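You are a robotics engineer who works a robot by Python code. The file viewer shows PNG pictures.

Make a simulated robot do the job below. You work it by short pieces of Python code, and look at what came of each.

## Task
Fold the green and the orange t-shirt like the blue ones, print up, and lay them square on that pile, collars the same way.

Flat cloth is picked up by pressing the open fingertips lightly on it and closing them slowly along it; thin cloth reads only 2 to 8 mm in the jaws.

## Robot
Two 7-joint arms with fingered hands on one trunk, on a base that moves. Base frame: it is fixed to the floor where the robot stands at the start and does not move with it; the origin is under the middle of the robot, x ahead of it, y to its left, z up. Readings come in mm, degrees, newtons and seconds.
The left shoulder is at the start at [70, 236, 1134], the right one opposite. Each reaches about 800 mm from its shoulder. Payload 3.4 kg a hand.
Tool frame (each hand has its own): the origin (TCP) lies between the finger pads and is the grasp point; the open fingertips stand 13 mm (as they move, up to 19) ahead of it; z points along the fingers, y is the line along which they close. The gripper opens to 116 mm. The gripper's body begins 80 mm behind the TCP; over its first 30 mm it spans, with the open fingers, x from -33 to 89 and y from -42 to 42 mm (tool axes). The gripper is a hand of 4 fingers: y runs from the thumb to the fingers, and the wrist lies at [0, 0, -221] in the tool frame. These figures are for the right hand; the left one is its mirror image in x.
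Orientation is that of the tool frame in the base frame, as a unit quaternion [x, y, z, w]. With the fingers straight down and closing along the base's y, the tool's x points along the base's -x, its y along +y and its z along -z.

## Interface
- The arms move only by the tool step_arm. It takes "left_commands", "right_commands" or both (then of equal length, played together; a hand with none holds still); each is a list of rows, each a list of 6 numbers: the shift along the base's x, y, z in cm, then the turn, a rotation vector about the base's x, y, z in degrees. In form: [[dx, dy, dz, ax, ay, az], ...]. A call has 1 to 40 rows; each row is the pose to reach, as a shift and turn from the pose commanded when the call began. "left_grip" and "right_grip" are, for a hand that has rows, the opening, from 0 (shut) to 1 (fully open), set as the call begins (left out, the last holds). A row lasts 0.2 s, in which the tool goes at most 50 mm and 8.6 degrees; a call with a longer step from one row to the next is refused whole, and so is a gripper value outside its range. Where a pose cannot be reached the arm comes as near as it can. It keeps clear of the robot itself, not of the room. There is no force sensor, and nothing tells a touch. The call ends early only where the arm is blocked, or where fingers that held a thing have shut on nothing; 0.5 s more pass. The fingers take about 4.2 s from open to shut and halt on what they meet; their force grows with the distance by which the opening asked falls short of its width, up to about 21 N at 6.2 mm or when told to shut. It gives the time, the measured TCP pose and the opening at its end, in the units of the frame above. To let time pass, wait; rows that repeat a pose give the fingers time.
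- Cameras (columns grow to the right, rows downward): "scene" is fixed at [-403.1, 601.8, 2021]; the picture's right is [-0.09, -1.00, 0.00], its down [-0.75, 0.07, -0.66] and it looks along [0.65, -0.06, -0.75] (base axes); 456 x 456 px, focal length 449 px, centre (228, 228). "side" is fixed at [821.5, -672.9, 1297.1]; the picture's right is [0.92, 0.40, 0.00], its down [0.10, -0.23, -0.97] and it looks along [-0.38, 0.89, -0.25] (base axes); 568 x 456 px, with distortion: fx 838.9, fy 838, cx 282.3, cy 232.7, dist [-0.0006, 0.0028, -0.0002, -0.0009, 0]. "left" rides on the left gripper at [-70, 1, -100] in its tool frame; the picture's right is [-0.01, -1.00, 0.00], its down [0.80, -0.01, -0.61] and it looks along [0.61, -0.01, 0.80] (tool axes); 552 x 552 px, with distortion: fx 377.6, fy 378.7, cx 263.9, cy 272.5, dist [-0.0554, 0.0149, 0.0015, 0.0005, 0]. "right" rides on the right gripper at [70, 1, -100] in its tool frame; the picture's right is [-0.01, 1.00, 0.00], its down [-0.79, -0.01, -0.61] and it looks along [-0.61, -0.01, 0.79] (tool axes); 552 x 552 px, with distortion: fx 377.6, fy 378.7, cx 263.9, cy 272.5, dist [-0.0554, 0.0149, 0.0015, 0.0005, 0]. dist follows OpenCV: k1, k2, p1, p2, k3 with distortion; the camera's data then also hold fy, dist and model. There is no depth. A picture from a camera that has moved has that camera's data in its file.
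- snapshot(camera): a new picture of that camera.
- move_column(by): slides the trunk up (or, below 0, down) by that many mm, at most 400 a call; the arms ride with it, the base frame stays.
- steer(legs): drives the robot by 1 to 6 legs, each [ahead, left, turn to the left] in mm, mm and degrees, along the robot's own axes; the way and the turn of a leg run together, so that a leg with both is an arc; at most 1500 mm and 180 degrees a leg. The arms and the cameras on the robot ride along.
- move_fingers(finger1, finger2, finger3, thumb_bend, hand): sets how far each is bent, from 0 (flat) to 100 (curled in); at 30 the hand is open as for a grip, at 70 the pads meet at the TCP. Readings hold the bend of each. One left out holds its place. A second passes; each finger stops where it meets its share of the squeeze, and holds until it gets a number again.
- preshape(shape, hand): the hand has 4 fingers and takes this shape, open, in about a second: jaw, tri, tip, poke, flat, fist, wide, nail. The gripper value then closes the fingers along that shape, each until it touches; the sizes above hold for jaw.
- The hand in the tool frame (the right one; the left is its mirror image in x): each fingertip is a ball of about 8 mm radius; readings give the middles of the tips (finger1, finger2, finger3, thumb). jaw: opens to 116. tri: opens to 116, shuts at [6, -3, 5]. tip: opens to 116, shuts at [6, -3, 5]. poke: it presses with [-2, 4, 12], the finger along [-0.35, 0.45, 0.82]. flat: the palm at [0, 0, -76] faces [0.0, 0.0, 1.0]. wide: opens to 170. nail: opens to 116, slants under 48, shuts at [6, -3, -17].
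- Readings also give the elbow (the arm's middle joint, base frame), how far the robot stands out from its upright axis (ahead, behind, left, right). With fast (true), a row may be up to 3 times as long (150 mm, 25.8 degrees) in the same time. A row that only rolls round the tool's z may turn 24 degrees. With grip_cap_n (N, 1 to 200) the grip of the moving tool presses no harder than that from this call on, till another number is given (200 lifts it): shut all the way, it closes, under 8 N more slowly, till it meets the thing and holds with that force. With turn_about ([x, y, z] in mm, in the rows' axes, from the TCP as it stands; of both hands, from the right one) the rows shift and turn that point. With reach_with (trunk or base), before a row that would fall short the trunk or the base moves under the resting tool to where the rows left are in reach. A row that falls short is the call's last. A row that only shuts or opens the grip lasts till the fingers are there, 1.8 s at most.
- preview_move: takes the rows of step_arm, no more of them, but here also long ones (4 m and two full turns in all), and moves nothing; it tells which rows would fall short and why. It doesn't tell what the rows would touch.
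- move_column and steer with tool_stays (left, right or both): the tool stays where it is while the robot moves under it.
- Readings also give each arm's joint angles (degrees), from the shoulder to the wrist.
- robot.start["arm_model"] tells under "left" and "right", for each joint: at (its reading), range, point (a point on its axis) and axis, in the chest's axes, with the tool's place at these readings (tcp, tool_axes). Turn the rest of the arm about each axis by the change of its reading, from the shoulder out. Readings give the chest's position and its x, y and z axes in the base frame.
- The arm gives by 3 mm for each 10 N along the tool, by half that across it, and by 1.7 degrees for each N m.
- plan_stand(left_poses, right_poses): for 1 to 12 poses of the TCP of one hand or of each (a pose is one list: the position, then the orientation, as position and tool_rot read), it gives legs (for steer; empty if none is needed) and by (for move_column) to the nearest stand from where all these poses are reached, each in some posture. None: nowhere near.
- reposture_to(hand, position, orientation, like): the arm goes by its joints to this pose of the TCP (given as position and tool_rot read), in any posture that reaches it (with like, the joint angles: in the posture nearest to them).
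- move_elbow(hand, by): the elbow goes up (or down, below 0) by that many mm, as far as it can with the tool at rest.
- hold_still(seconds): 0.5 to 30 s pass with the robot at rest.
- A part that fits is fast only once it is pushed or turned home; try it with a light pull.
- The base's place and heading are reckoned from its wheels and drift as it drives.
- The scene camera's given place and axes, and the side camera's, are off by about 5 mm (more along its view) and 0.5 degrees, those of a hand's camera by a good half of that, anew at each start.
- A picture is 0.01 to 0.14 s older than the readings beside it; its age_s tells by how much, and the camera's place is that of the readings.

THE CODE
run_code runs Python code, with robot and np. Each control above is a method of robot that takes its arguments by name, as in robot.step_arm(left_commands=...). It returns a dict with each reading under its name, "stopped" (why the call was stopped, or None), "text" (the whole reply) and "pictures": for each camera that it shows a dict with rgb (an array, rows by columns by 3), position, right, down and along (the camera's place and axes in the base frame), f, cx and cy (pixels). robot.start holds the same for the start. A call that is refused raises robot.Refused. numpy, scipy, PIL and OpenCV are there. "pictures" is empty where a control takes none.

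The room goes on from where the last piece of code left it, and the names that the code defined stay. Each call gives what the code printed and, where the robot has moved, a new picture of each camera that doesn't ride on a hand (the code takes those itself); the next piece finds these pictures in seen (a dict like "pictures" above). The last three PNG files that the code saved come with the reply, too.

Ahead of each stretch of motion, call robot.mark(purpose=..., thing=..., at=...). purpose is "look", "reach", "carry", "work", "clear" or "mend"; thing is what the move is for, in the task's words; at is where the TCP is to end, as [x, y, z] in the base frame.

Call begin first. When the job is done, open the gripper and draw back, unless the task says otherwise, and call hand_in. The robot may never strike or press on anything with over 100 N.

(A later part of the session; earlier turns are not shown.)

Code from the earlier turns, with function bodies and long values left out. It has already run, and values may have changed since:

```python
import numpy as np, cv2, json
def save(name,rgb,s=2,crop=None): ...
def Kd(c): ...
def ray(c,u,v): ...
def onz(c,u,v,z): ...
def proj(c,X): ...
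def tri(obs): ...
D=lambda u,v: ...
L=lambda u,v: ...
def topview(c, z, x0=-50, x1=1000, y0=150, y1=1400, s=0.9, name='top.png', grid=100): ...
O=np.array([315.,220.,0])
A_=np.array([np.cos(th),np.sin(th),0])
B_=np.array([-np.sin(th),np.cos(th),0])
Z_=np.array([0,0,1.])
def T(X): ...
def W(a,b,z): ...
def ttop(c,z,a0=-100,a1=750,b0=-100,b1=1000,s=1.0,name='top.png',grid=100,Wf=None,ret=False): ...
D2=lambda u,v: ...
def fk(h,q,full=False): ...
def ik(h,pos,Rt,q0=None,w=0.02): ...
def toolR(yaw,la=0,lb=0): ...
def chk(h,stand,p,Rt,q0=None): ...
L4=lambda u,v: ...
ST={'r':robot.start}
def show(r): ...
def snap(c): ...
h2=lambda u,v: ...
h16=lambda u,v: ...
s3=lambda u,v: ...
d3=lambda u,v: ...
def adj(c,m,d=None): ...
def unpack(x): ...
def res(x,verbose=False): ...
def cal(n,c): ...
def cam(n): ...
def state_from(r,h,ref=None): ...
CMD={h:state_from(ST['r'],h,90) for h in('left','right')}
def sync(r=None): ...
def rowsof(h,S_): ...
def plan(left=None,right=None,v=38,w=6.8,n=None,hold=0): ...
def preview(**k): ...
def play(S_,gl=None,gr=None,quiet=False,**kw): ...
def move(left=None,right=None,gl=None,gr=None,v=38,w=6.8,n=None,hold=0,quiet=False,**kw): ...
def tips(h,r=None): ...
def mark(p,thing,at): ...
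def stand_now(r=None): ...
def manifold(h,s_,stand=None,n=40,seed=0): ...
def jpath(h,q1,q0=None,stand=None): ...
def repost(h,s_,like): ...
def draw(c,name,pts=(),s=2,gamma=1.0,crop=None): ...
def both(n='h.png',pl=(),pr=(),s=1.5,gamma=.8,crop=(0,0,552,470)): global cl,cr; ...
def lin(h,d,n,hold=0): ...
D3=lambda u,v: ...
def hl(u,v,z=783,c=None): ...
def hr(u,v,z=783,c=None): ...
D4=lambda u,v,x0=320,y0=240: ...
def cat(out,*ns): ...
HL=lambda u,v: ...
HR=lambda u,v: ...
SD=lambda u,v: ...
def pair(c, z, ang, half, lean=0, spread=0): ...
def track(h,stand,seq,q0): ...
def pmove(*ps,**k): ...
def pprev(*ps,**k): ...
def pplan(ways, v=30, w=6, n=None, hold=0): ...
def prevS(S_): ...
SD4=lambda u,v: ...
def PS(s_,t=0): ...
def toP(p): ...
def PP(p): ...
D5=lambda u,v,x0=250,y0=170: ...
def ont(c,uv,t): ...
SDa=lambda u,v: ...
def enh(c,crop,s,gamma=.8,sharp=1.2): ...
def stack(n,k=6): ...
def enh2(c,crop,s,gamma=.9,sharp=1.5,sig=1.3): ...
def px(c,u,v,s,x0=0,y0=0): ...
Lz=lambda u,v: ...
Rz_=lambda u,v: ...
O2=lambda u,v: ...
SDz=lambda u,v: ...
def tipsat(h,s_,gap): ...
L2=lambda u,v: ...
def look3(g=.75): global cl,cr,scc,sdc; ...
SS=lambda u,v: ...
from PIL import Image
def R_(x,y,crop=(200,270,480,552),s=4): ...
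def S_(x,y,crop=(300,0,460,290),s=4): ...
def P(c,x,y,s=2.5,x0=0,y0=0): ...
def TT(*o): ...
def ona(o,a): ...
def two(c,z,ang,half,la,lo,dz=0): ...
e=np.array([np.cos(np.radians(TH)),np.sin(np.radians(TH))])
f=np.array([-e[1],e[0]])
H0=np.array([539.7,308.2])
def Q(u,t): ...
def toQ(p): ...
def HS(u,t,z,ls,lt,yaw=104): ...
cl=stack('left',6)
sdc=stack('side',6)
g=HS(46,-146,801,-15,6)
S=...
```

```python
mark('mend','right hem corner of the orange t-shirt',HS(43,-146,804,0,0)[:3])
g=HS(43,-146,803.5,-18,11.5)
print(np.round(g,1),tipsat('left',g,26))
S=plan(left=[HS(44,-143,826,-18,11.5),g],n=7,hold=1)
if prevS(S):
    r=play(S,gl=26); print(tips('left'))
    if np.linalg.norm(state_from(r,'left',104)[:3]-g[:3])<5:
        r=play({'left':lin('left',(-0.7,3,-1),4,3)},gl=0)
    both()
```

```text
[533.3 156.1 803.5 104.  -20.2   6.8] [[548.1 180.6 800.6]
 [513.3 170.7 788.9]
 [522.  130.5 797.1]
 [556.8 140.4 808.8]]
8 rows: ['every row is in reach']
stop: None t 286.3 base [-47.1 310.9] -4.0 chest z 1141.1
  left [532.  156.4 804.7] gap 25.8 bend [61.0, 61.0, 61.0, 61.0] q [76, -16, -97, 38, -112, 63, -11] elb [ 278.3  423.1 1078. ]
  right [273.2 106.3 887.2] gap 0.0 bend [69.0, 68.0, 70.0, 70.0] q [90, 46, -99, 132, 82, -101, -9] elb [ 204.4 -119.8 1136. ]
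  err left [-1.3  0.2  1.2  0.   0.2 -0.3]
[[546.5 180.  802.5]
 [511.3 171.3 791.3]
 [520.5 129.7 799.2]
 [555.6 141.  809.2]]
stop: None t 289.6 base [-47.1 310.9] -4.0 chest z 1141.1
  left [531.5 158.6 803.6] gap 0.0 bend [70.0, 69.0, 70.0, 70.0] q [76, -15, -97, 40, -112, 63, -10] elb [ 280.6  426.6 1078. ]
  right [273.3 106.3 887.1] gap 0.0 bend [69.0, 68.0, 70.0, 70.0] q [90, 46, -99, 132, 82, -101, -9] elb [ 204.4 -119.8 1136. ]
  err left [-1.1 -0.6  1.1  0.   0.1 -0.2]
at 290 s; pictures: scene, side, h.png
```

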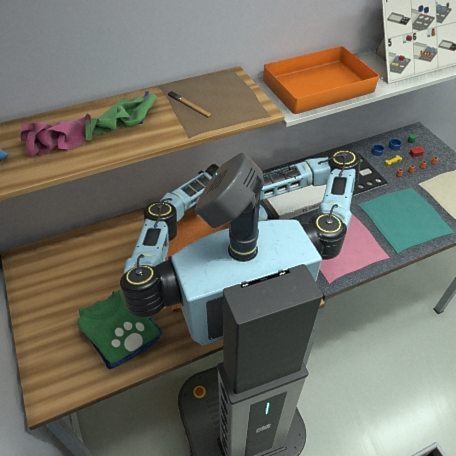

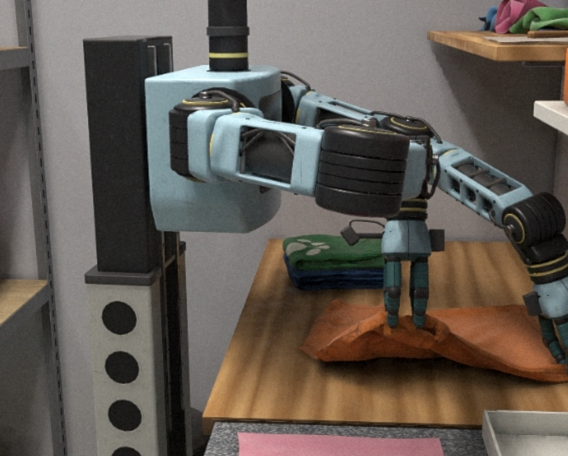

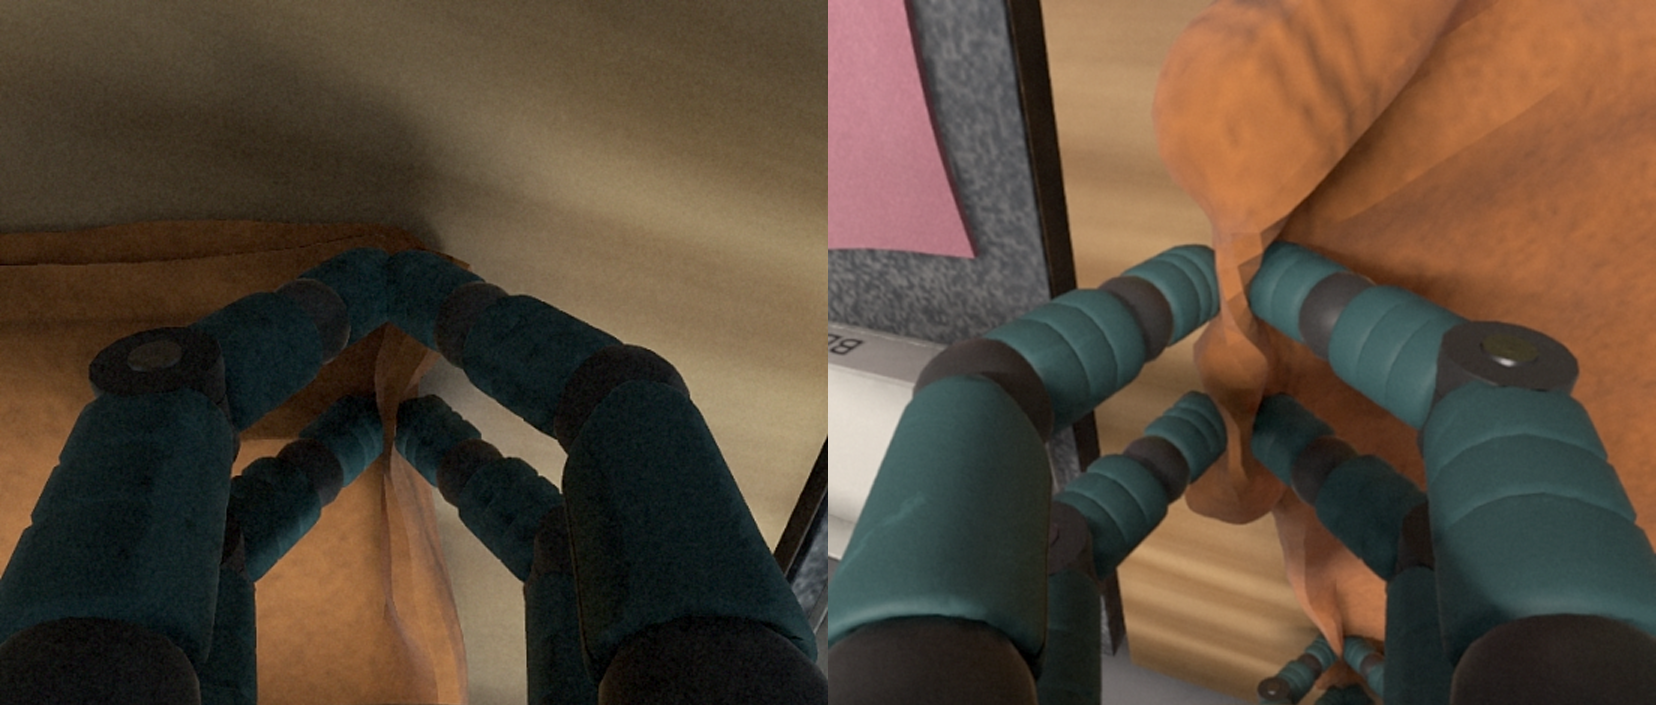

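```python
L=[HS(41,-129,826,-17,14),HS(38,-92,843,-15,21),HS(36,-62,830,-14,28),HS(35,-47,812,-12,31)]
Rr=[HS(308,-120,868,0,17,95),HS(309,-88,853,0,19,103),HS(310,-58,837,0,22,109),HS(310,-44,819,0,23,112)]
mark('work','right side of the orange t-shirt',Rr[-1][:3])
S=plan(left=L,right=Rr,v=12,w=4,hold=1)
if prevS(S):
    r=play(S)
    look3(); save('sd.png',sdc['rgb'],4,(280,260,568,420))
```

```text
13 rows: ['every row is in reach']
stop: None t 293.3 base [-47.1 310.9] -4.0 chest z 1141.0
  left [516.8 253.9 811.9] gap 0.0 bend [70.0, 69.0, 70.0, 70.0] q [73, 24, -92, 83, -112, 47, -8] elb [ 294.1  609.9 1063. ]
  right [249.3 191.5 819.3] gap 0.0 bend [69.0, 69.0, 71.0, 70.0] q [81, 21, -107, 124, 71, -101, -10] elb [ 261.4  -19.9 1093. ]
  err left [-0.3 -0.2 -0.1 -0.1  0.  -0.1]
  err right [-0.3  1.   0.3  0.1 -0.2 -0.1]
at 293 s; pictures: scene, side, h.png, sd.png
```

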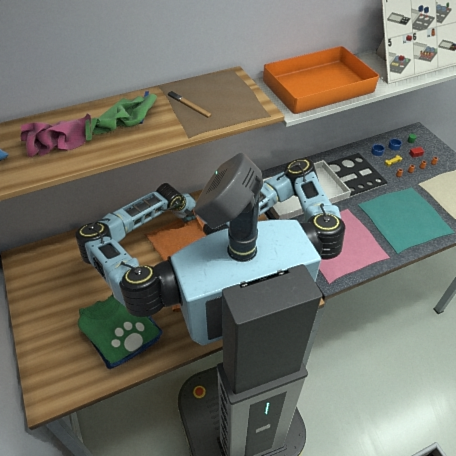

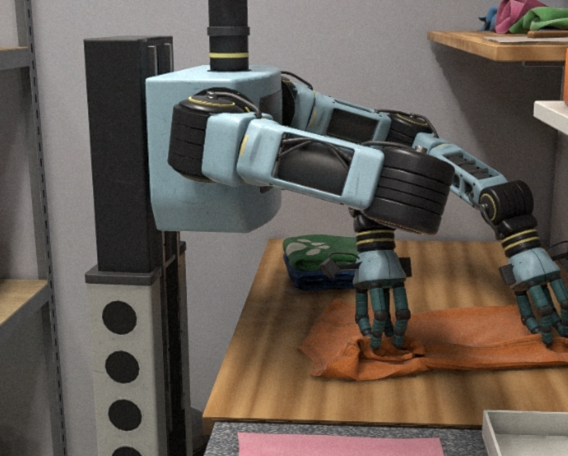

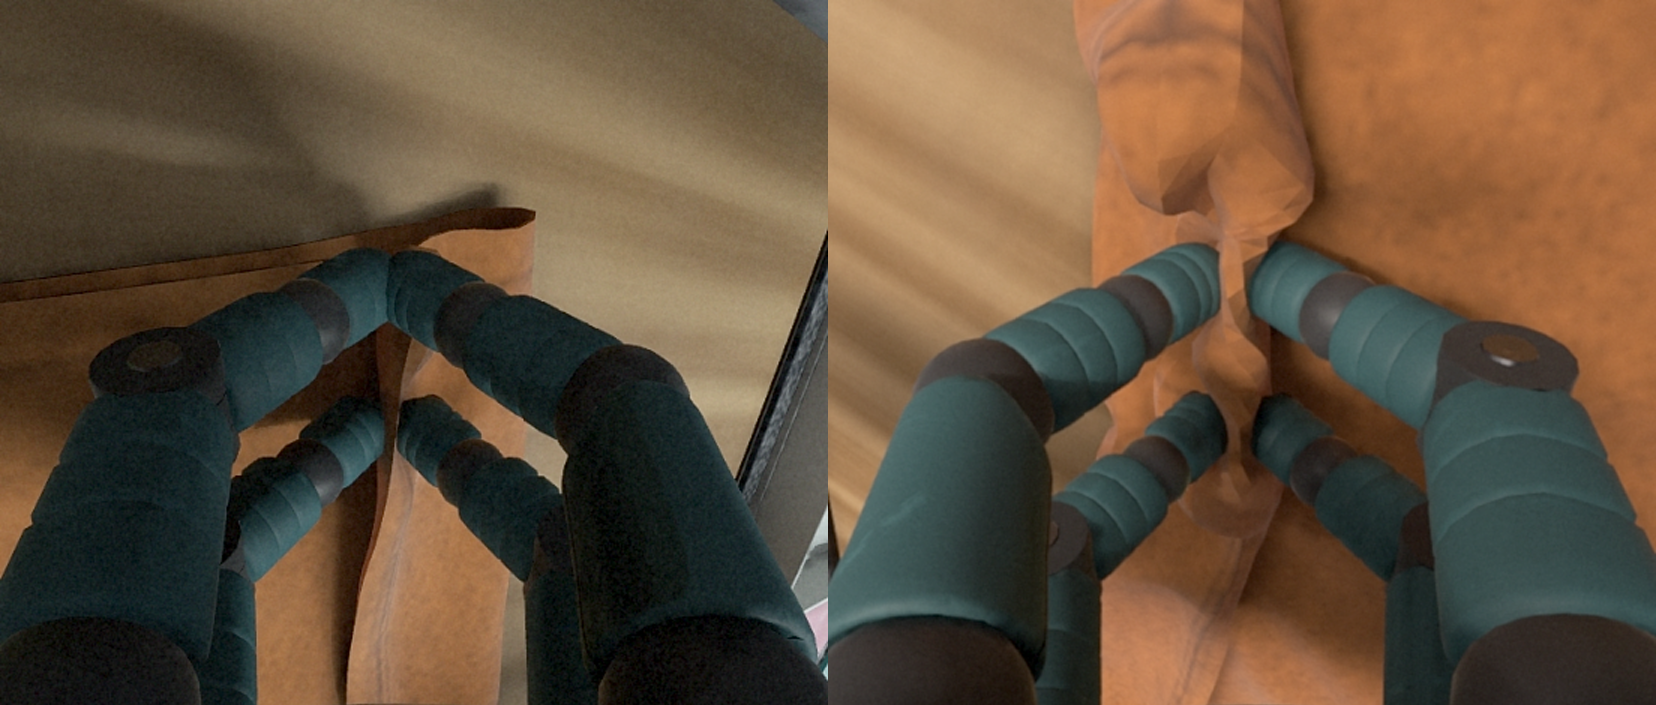

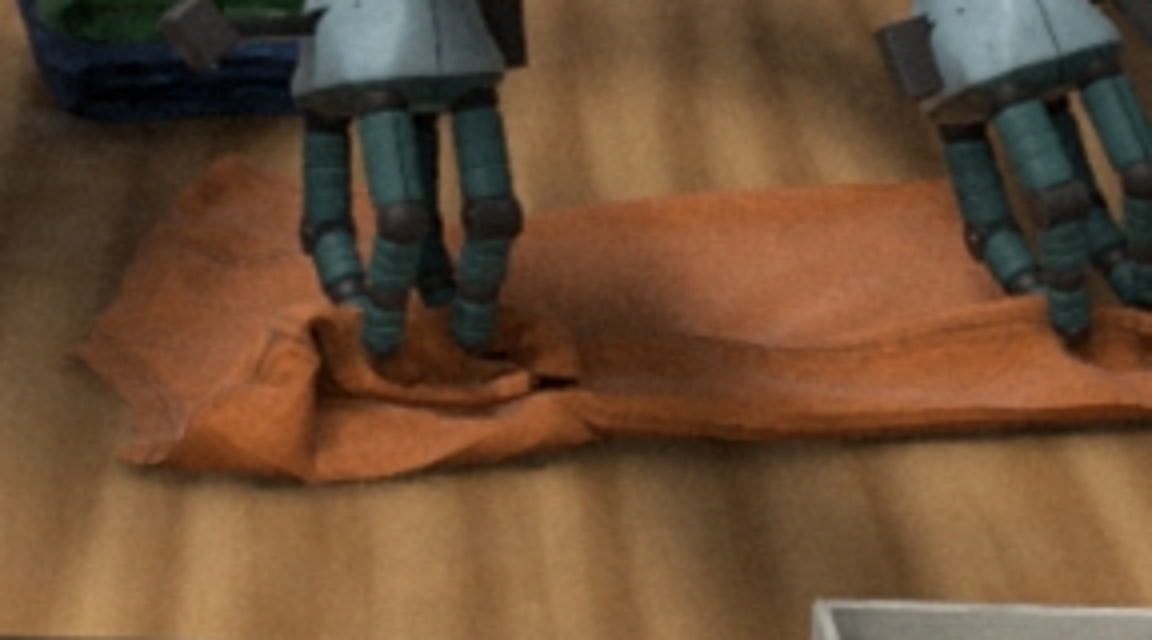

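```python
for x,y in [(535,210),(530,300),(510,560),(498,700)]: print('L',[toQ(hl(x,y,z)).tolist() for z in (790,800)])
for x,y in [(1075,10),(1097,170),(1093,270),(1110,420),(1100,600),(1105,700)]: print('R',[toQ(hr(x,y,z)).tolist() for z in (790,800)])
for x,y in [(130,463),(310,482),(420,475),(600,438),(760,440),(950,432),(1140,422)]:
    o=P(sdc,x,y,4,280,260); print('S',[toQ(T(onz(*o,z))).tolist() for z in (782,786)])
```

```text
L [[8.3, -106.0], [6.7, -96.6]]
L [[33.2, -105.8], [29.4, -96.4]]
L [[127.4, -103.1], [115.7, -93.8]]
L [[201.6, -100.8], [183.7, -91.8]]
R [[369.5, -99.5], [370.2, -92.5]]
R [[336.7, -93.4], [340.0, -86.9]]
R [[309.9, -94.5], [315.4, -88.0]]
R [[259.7, -88.3], [269.2, -82.2]]
R [[156.6, -92.4], [174.5, -85.9]]
R [[65.2, -89.7], [90.5, -83.5]]
S [[430.3, -74.9], [432.2, -83.6]]
S [[369.6, -103.5], [371.8, -111.9]]
S [[328.8, -105.1], [331.4, -113.6]]
S [[253.7, -86.1], [256.8, -94.7]]
S [[196.0, -99.0], [199.6, -107.5]]
S [[123.8, -105.6], [128.0, -114.0]]
S [[50.1, -110.4], [54.8, -118.8]]
at 293 s; pictures: none, as the robot has not moved
```

```python
def utop(c,z,u0,u1,t0,t1,s,name,grid=20):
    Wd=int((t1-t0)*s);H=int((u1-u0)*s)
    xx,yy=np.meshgrid(np.arange(Wd),np.arange(H))
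    ab=H0-(u0+yy/s)[...,None]*e+(t1-xx/s)[...,None]*f
    X=O+ab[...,:1]*A_+ab[...,1:]*B_+z*Z_
    p=proj(c,X.reshape(-1,3)).reshape(H,Wd,2).astype(np.float32)
    im=cv2.remap(np.asarray(c['rgb']).astype(np.uint8),p[...,0],p[...,1],cv2.INTER_CUBIC)
    im=(np.clip(im/np.percentile(im[...,0],99.5),0,1)**.85*255).astype(np.uint8); ov=im.copy()
    us=range(int(np.ceil(u0/grid))*grid,u1,grid); ts=range(int(np.ceil(t0/grid))*grid,t1,grid)
    for x in us: cv2.line(ov,(0,int((x-u0)*s)),(Wd,int((x-u0)*s)),(255,255,255),1)
    for y in ts: cv2.line(ov,(int((t1-y)*s),0),(int((t1-y)*s),H),(255,255,255),1)
    im=cv2.addWeighted(im,.75,ov,.25,0)
    for x in us: cv2.putText(im,str(x),(2,int((x-u0)*s)-2),0,.45,(255,255,0),1)
    for y in ts: cv2.putText(im,str(y),(int((t1-y)*s)+2,12),0,.45,(255,255,0),1)
    Image.fromarray(im).save(name)
mark('clear','right side of the orange t-shirt',HS(310,-30,900,0,0)[:3])
r=move(left=[HS(35,-36,812,-10,22)],right=[HS(310,-33,821,0,17,112)],n=4,hold=1,gl=24,gr=24,quiet=True)
L=[HS(34,-12,810,-8,14),HS(34,8,816,-8,10),HS(50,20,890,-8,8)]
Rr=[HS(310,-16,824,0,12,110),HS(310,-4,838,0,8,108),HS(305,-35,905,0,0,104)]
S=plan(left=L,right=Rr,v=16,hold=1)
if prevS(S): r=play(S,gr=None)
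cl=stack('left',4); cr=stack('right',6); sdc=stack('side',6)
Image.fromarray(enh2(cl,(0,0,552,470),2,gamma=.8)).save('a.png')
Image.fromarray(enh2(cr,(0,0,552,470),2,gamma=.9)).save('b.png')
Image.fromarray(enh2(sdc,(280,280,568,400),5,gamma=.9)).save('c.png')
```

```text
10 rows: ['every row is in reach']
stop: None t 296.9 base [-47.1 310.9] -4.0 chest z 1140.4
  left [486.1 314.6 890.4] gap 24.2 bend [62.0, 62.0, 62.0, 62.0] q [87, 24, -91, 87, -100, 78, -8] elb [ 305.8  607.  1125. ]
  right [252.1 201.3 905.6] gap 24.5 bend [62.0, 62.0, 62.0, 62.0] q [85, 41, -88, 135, 86, -92, -14] elb [ 219.  -101.6 1121. ]
  err left [-0.2 -1.   0.4 -0.1  0.2 -0. ]
  err right [-0.2  0.9  0.6 -0.1  0.  -0. ]
at 297 s; pictures: scene, side, a.png, b.png, c.png
```

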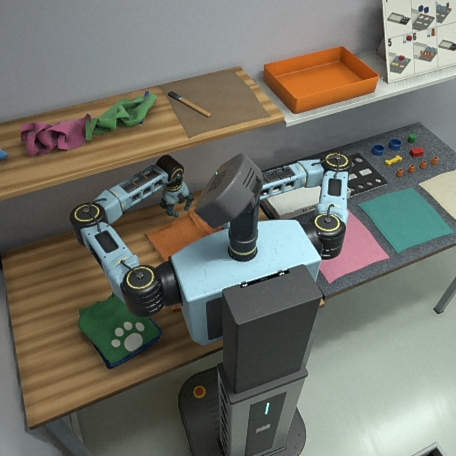

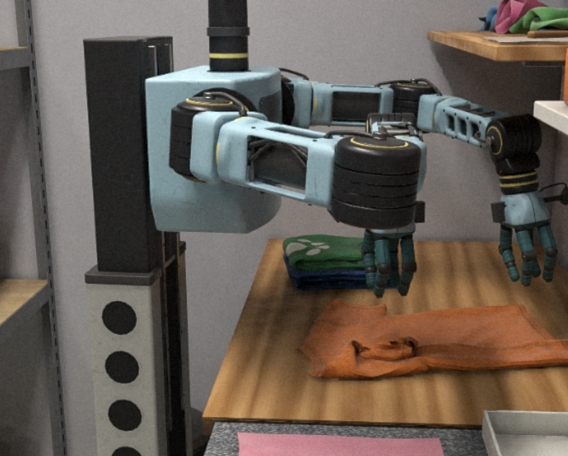

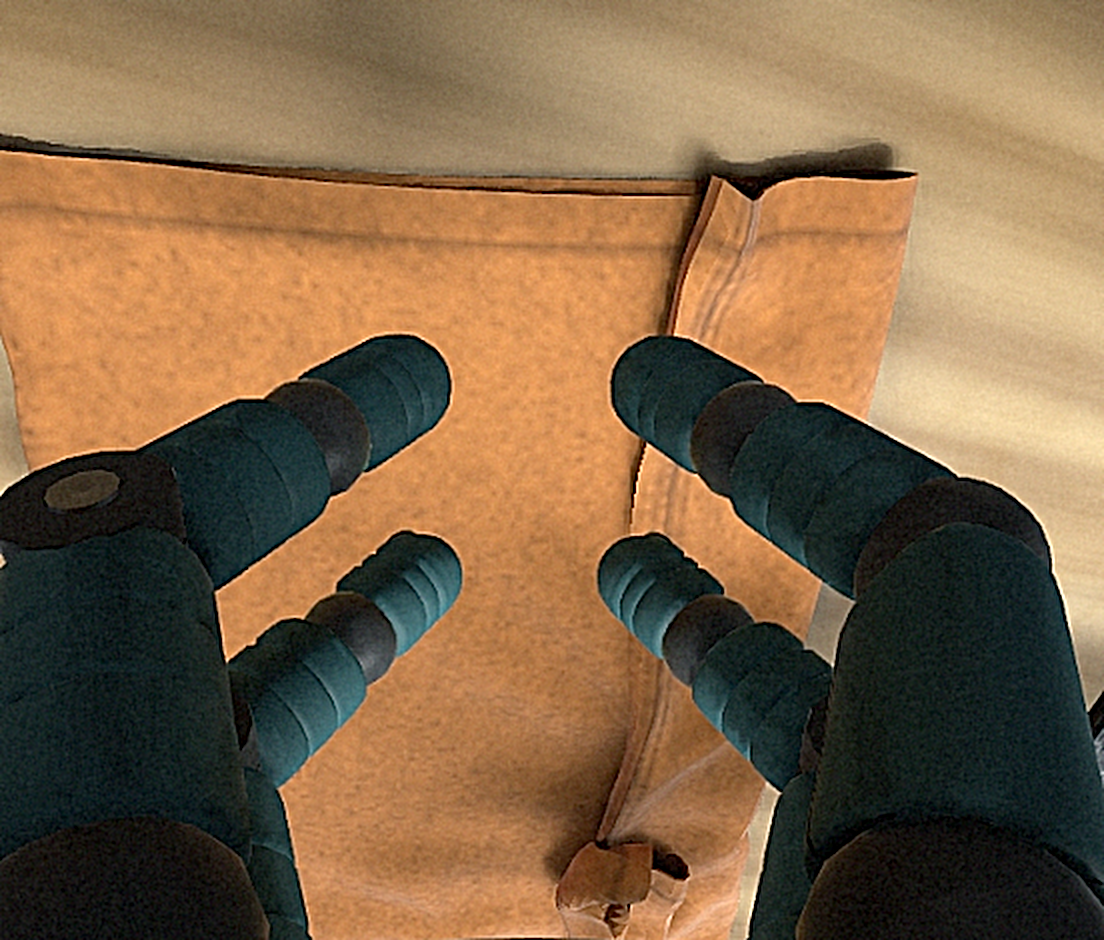

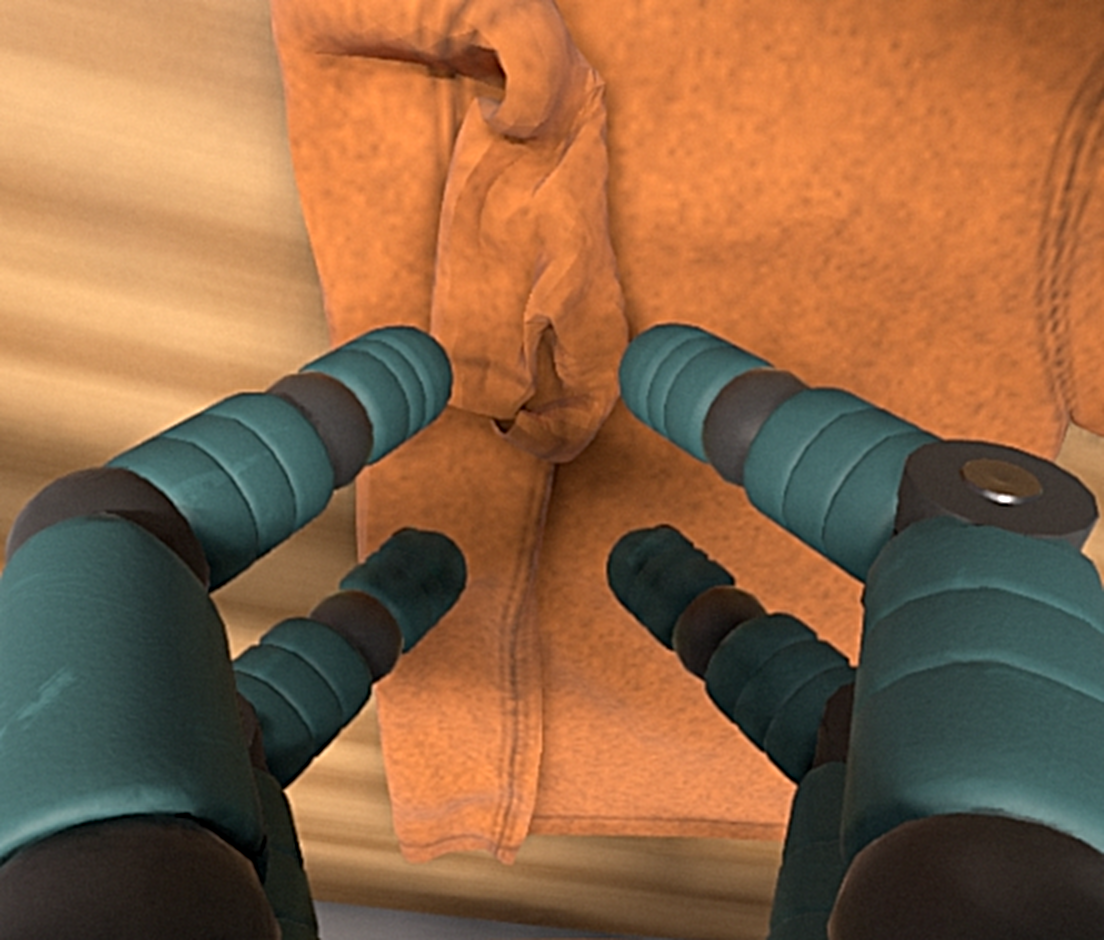

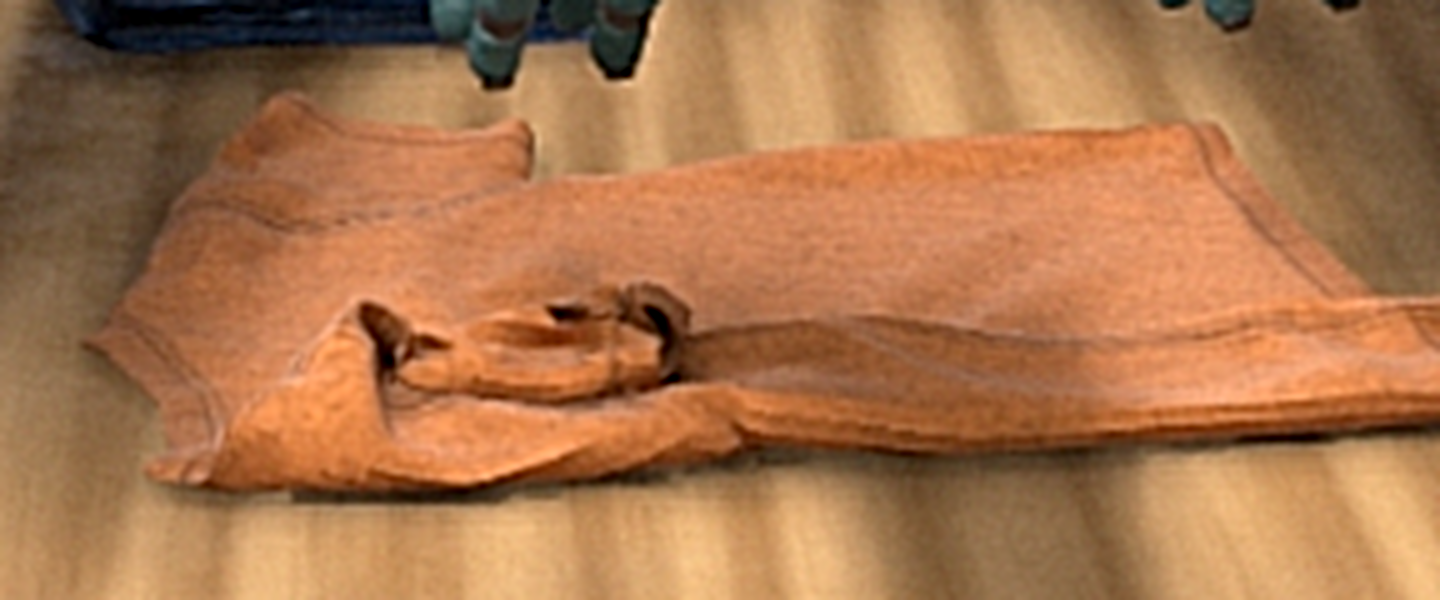

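```python
def TQ(*o):
    X,er=tri(list(o)); p=T(X); return toQ(p).tolist(),round(p[2],1),np.round([np.linalg.norm(x) for x in er],1)
print('cuff corner',TQ(P(cl,689,873,2),P(cr,449,405,2)),TQ(P(cr,449,405,2),P(sdc,665,380,5,280,280)))
print('cuff low',TQ(P(cl,650,845,2),P(cr,495,422,2)))
print('shoulder bump',TQ(P(cr,490,48,2),P(sdc,365,305,5,280,280)))
print('roll start',TQ(P(cr,470,105,2),P(sdc,400,370,5,280,280)))
print('hem fold',TQ(P(cl,915,173,2),P(cr,408,862,2)),'hem edge',TQ(P(cl,713,175,2),P(cr,512,862,2)))
utop(cr,805,200,400,-120,160,4.5,'a.png')
Image.fromarray(enh2(cr,(190,0,340,260),5,gamma=1.2,sharp=2)).save('b.png')
Image.fromarray(enh2(cl,(260,400,380,500),8,gamma=1.0,sharp=2)).save('c.png')
```

```text
cuff corner ([270.8, -59.3], np.float64(802.8), array([1.9, 2.7])) ([269.5, -58.2], np.float64(794.4), array([3.5, 1.4]))
cuff low ([260.8, -45.0], np.float64(794.3), array([0.5, 0.7]))
shoulder bump ([361.6, -41.7], np.float64(818.3), array([1.3, 0.3]))
roll start ([350.3, -47.4], np.float64(798.8), array([2.6, 0.7]))
hem fold ([7.3, -99.1], np.float64(794.4), array([0.4, 0.1])) hem edge ([7.8, -43.8], np.float64(794.5), array([2.7, 1.3]))
at 297 s; pictures: a.png, b.png, c.png
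```

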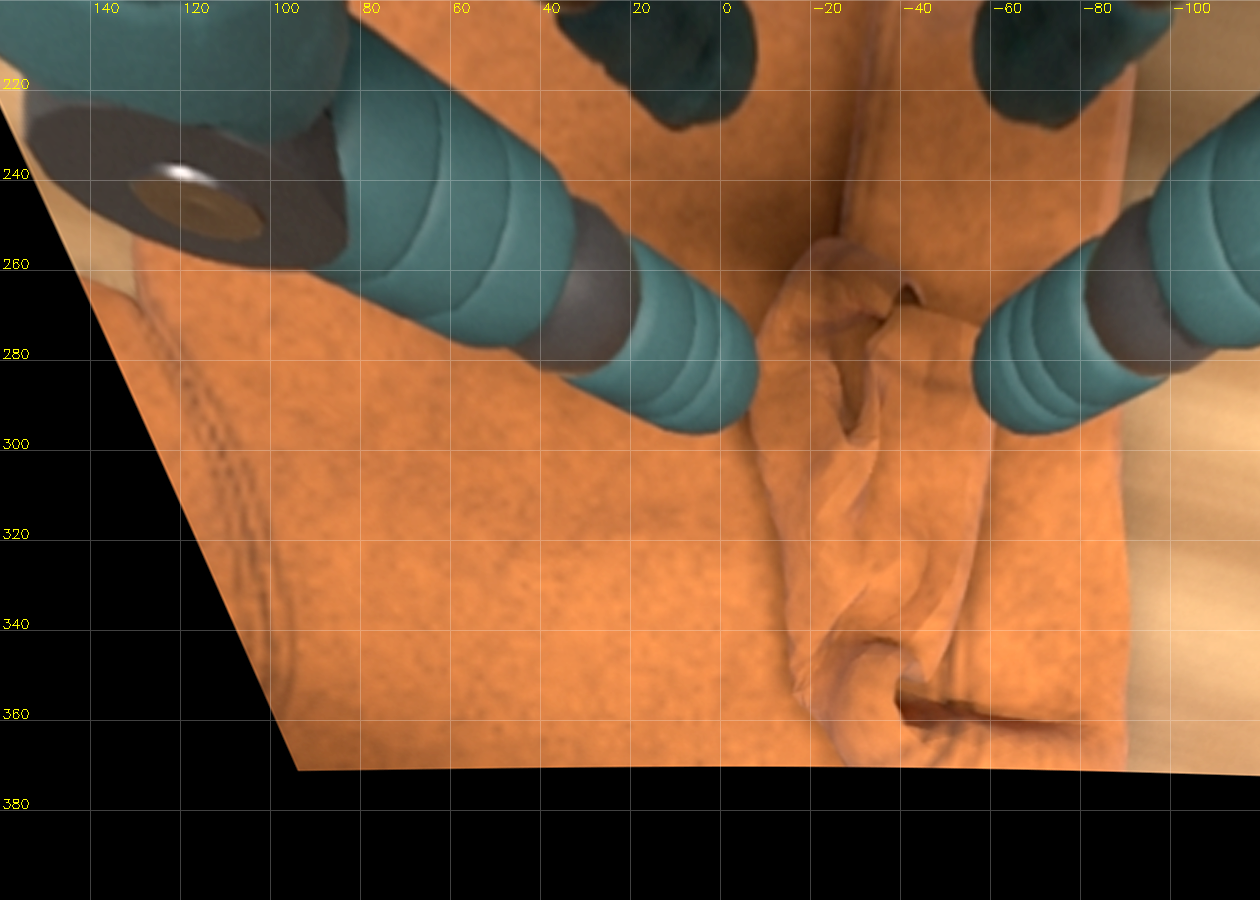

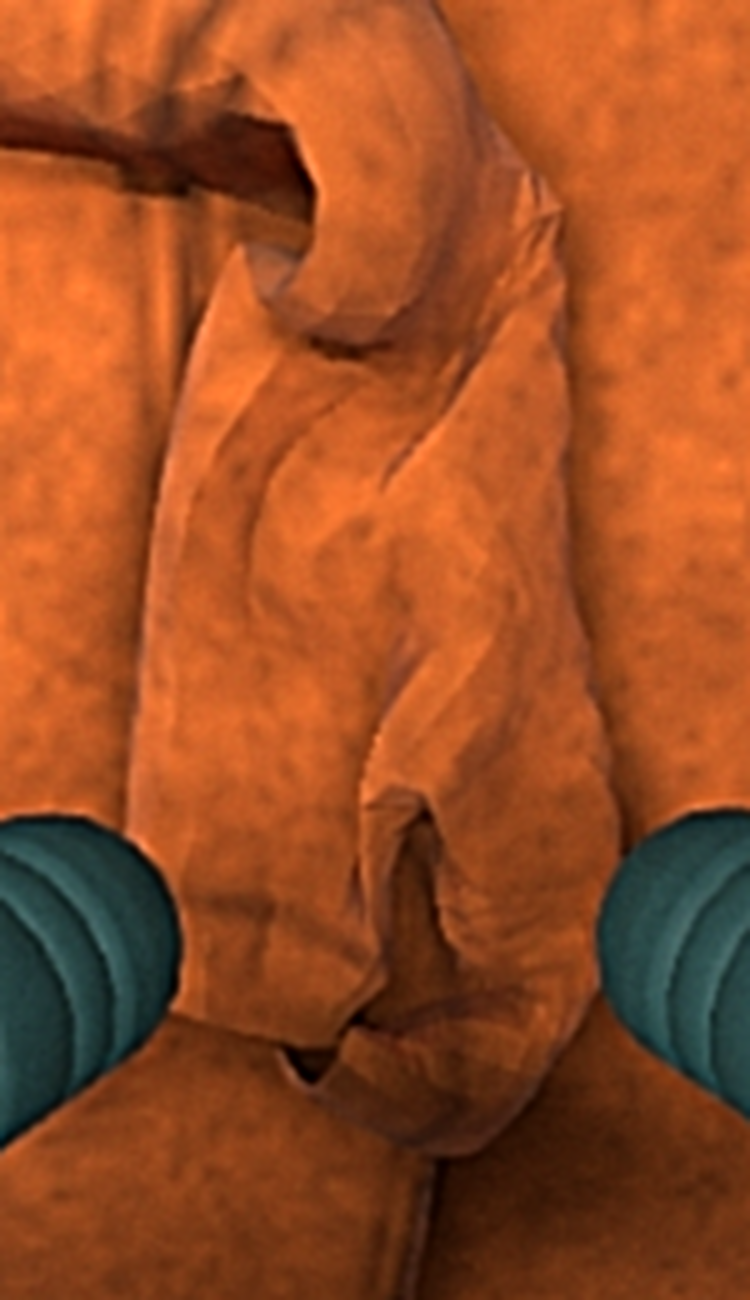

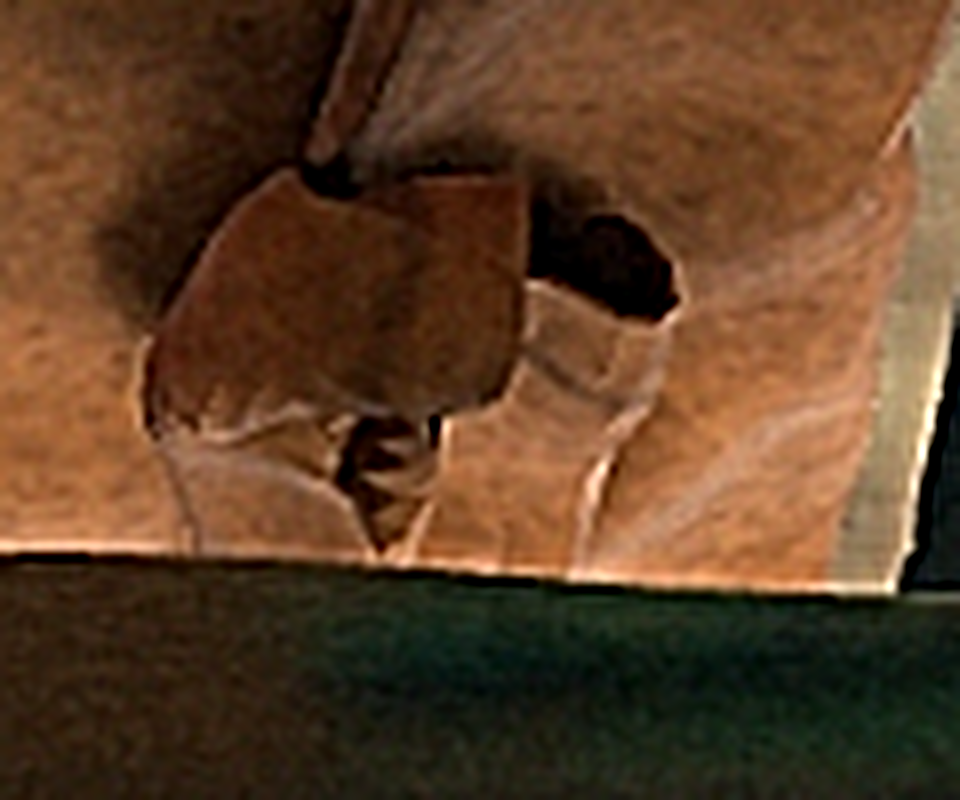

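```python
g=HS(298,-52,806,0,0,101)
print([ (toQ(p).tolist(),p[2]) for p in tipsat('right',g,15)])
mark('reach','right sleeve of the orange t-shirt',g[:3])
S=plan(right=[HS(298,-53,835,0,0,101),g],v=22)
if prevS(S):
    r=play(S,gr=15,quiet=True)
    both('a.png')
    r=play({'right':lin('right',(0,0,0),3,2)},gr=0)
    both()
```

```text
[([316.2, -35.6], np.float64(801.0)), ([278.2, -37.5], np.float64(801.0)), ([279.9, -68.4], np.float64(801.0)), ([317.8, -66.5], np.float64(801.0))]
6 rows: ['every row is in reach']
stop: None t 301.0 base [-47.1 310.9] -4.0 chest z 1142.0
  left [486.1 314.6 890.2] gap 24.2 bend [62.0, 62.0, 62.0, 62.0] q [87, 24, -92, 87, -100, 78, -8] elb [ 305.8  607.  1126. ]
  right [262.5 186.3 806.3] gap 0.0 bend [69.0, 70.0, 69.0, 70.0] q [75, 43, -99, 129, 69, -82, -16] elb [ 205.  -108.5 1081. ]
  err right [-0.7  0.6  0.3 -0.2  0.   0.2]
at 301 s; pictures: scene, side, a.png, h.png
```

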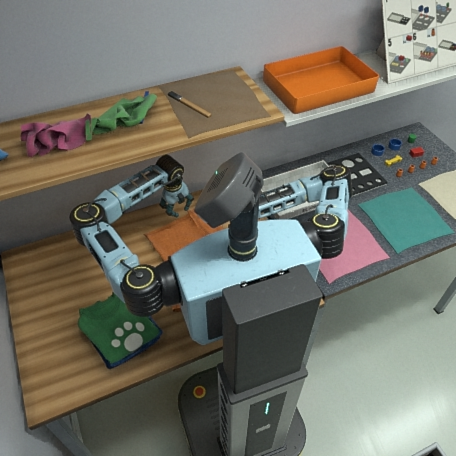

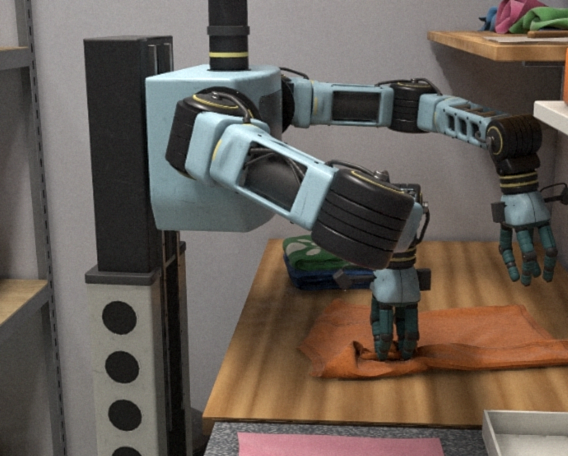

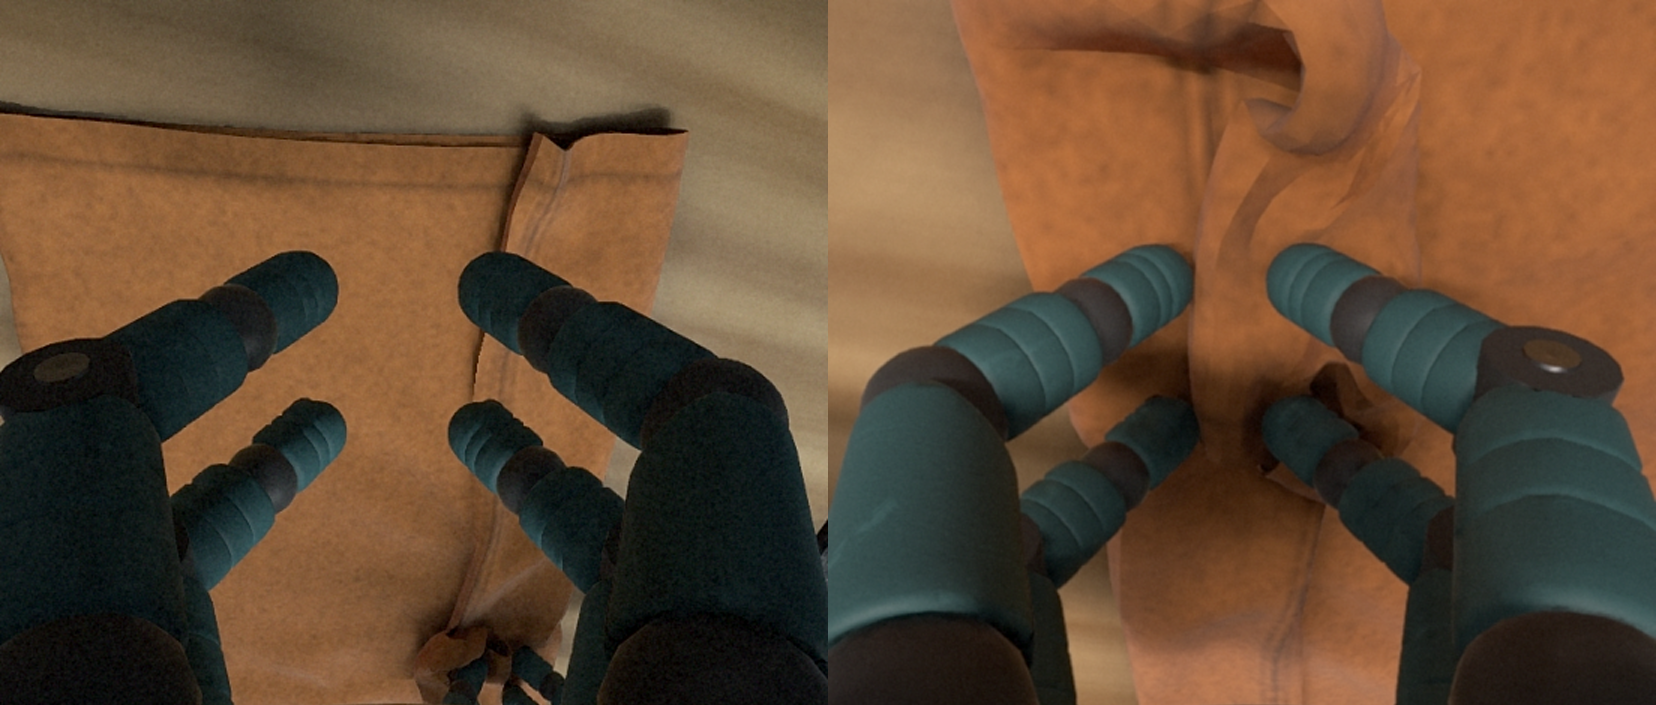

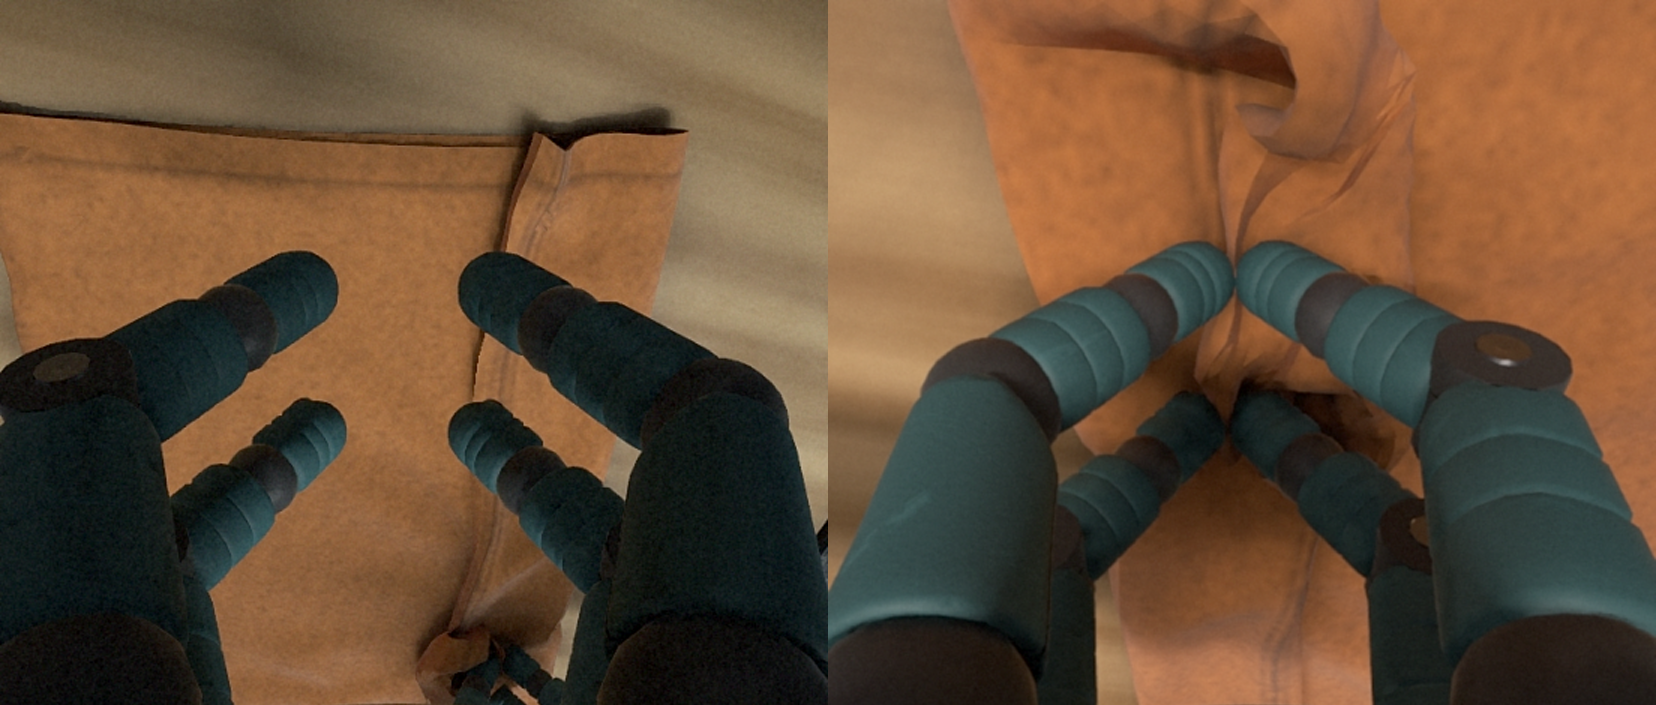

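```python
mark('work','right sleeve of the orange t-shirt',HS(333,18,810,0,0)[:3])
S=plan(right=[HS(299,-48,828,0,0,105),HS(310,-15,848,0,4,135)],v=14,hold=1)
if prevS(S): r=play(S)
look3(); save('sd.png',sdc['rgb'],5,(280,280,520,400))
```

```text
8 rows: ['every row is in reach']
stop: None t 303.1 base [-47.1 310.9] -4.0 chest z 1142.0
  left [486.1 314.8 890.2] gap 24.2 bend [62.0, 62.0, 62.0, 62.0] q [87, 24, -92, 87, -100, 78, -8] elb [ 305.8  607.  1126. ]
  right [242.4 219.2 848. ] gap 0.0 bend [69.0, 70.0, 69.0, 70.0] q [81, 33, -98, 131, 75, -90, -39] elb [ 238.4  -69.1 1100. ]
  err right [-0.2  0.5 -0.  -0.   0.1 -0.1]
at 303 s; pictures: scene, side, h.png, sd.png
```

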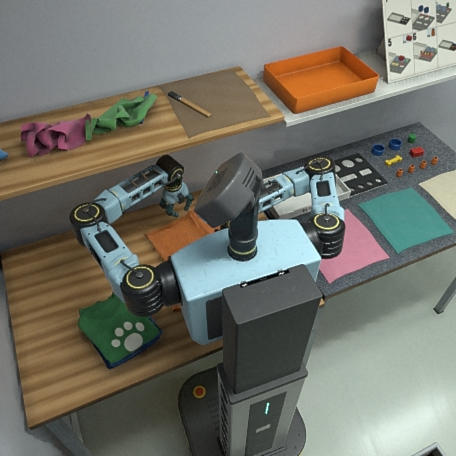

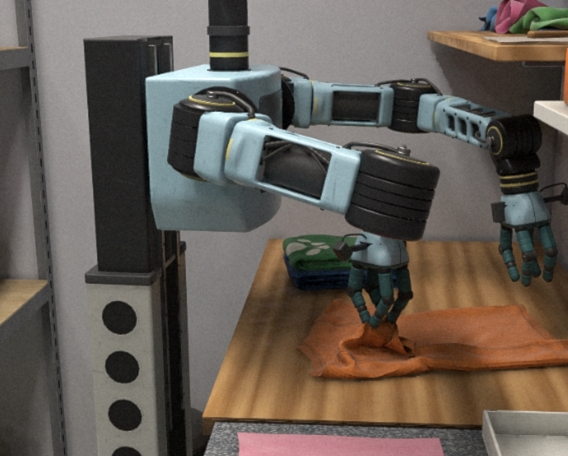

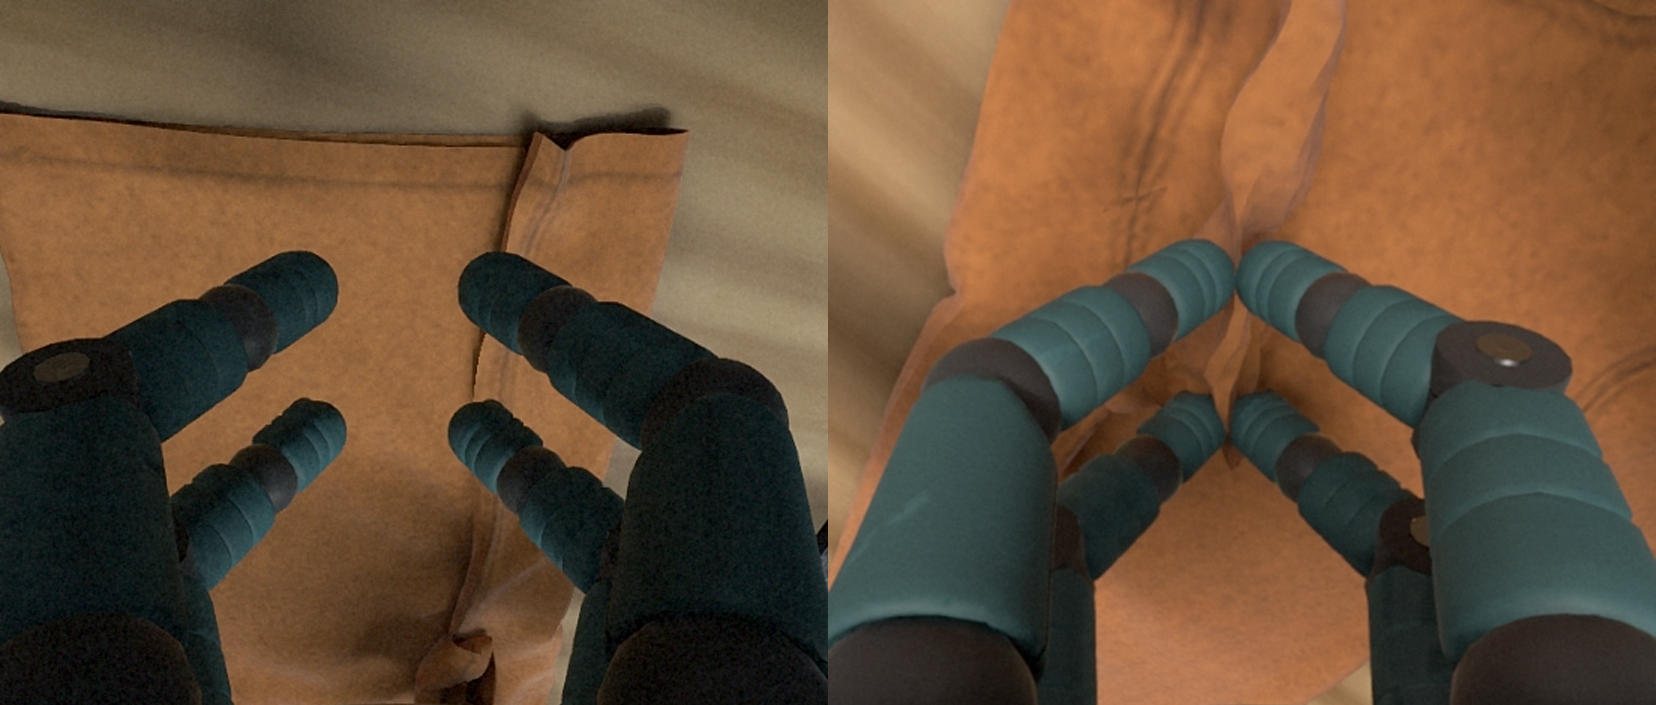

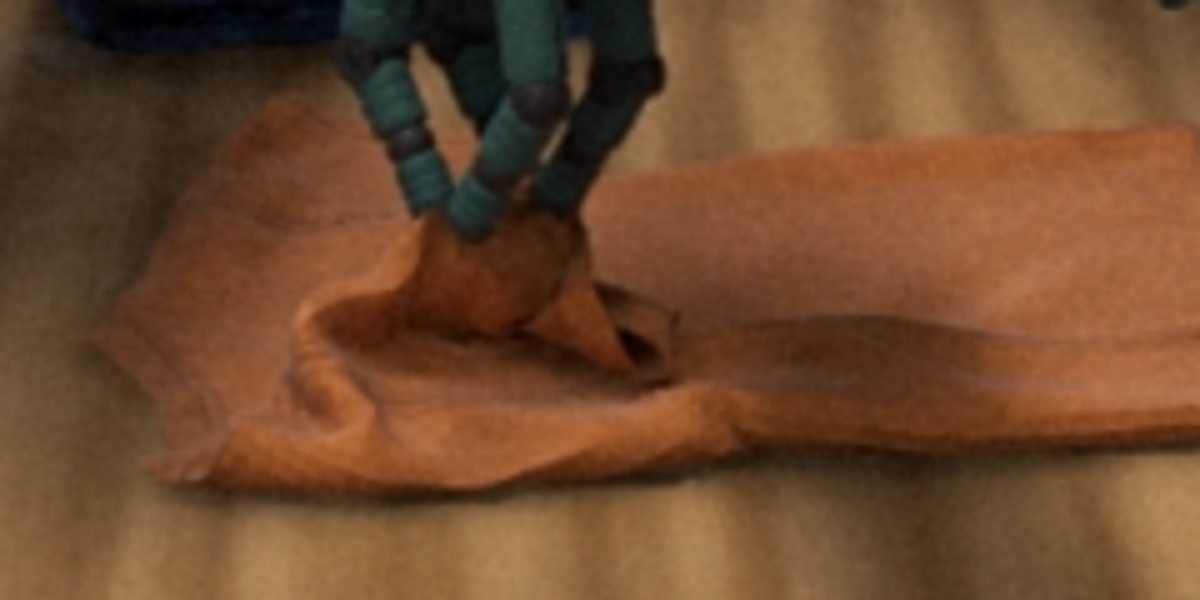

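```python
S=plan(right=[HS(322,10,836,-3,6,157),HS(333,22,809,-10,6,168)],v=12,hold=1)
if prevS(S):
    r=play(S,quiet=True); both('a.png')
    mark('clear','right sleeve of the orange t-shirt',HS(320,60,900,0,0)[:3])
    r=move(right=[HS(343,27,810,-8,5,168)],n=4,hold=1,gr=24,quiet=True)
    S=plan(right=[HS(350,31,826,-6,4,166),HS(325,50,900,0,0,140)],left=[HS(48,40,892,-8,7),HS(40,120,885,-6,2)],v=24,hold=1)
    if prevS(S): r=play(S)
    look3(); save('sd.png',sdc['rgb'],5,(280,280,568,400))
```

```text
8 rows: ['every row is in reach']
7 rows: ['every row is in reach']
stop: None t 309.0 base [-47.1 310.9] -4.0 chest z 1141.6
  left [471.3 415.  884.7] gap 24.2 bend [62.0, 62.0, 62.0, 62.0] q [88, 38, -94, 97, -97, 82, -13] elb [ 280.4  672.6 1134. ]
  right [212.2 278.7 900. ] gap 23.8 bend [61.0, 62.0, 62.0, 62.0] q [83, 22, -89, 131, 84, -93, -35] elb [ 262.7  -22.4 1109. ]
  err left [-0.5  0.  -0.3 -0.1  0.   0.1]
  err right [-0.1  0.6 -0.  -0.   0.2  0.1]
at 309 s; pictures: scene, side, a.png, h.png, sd.png
```

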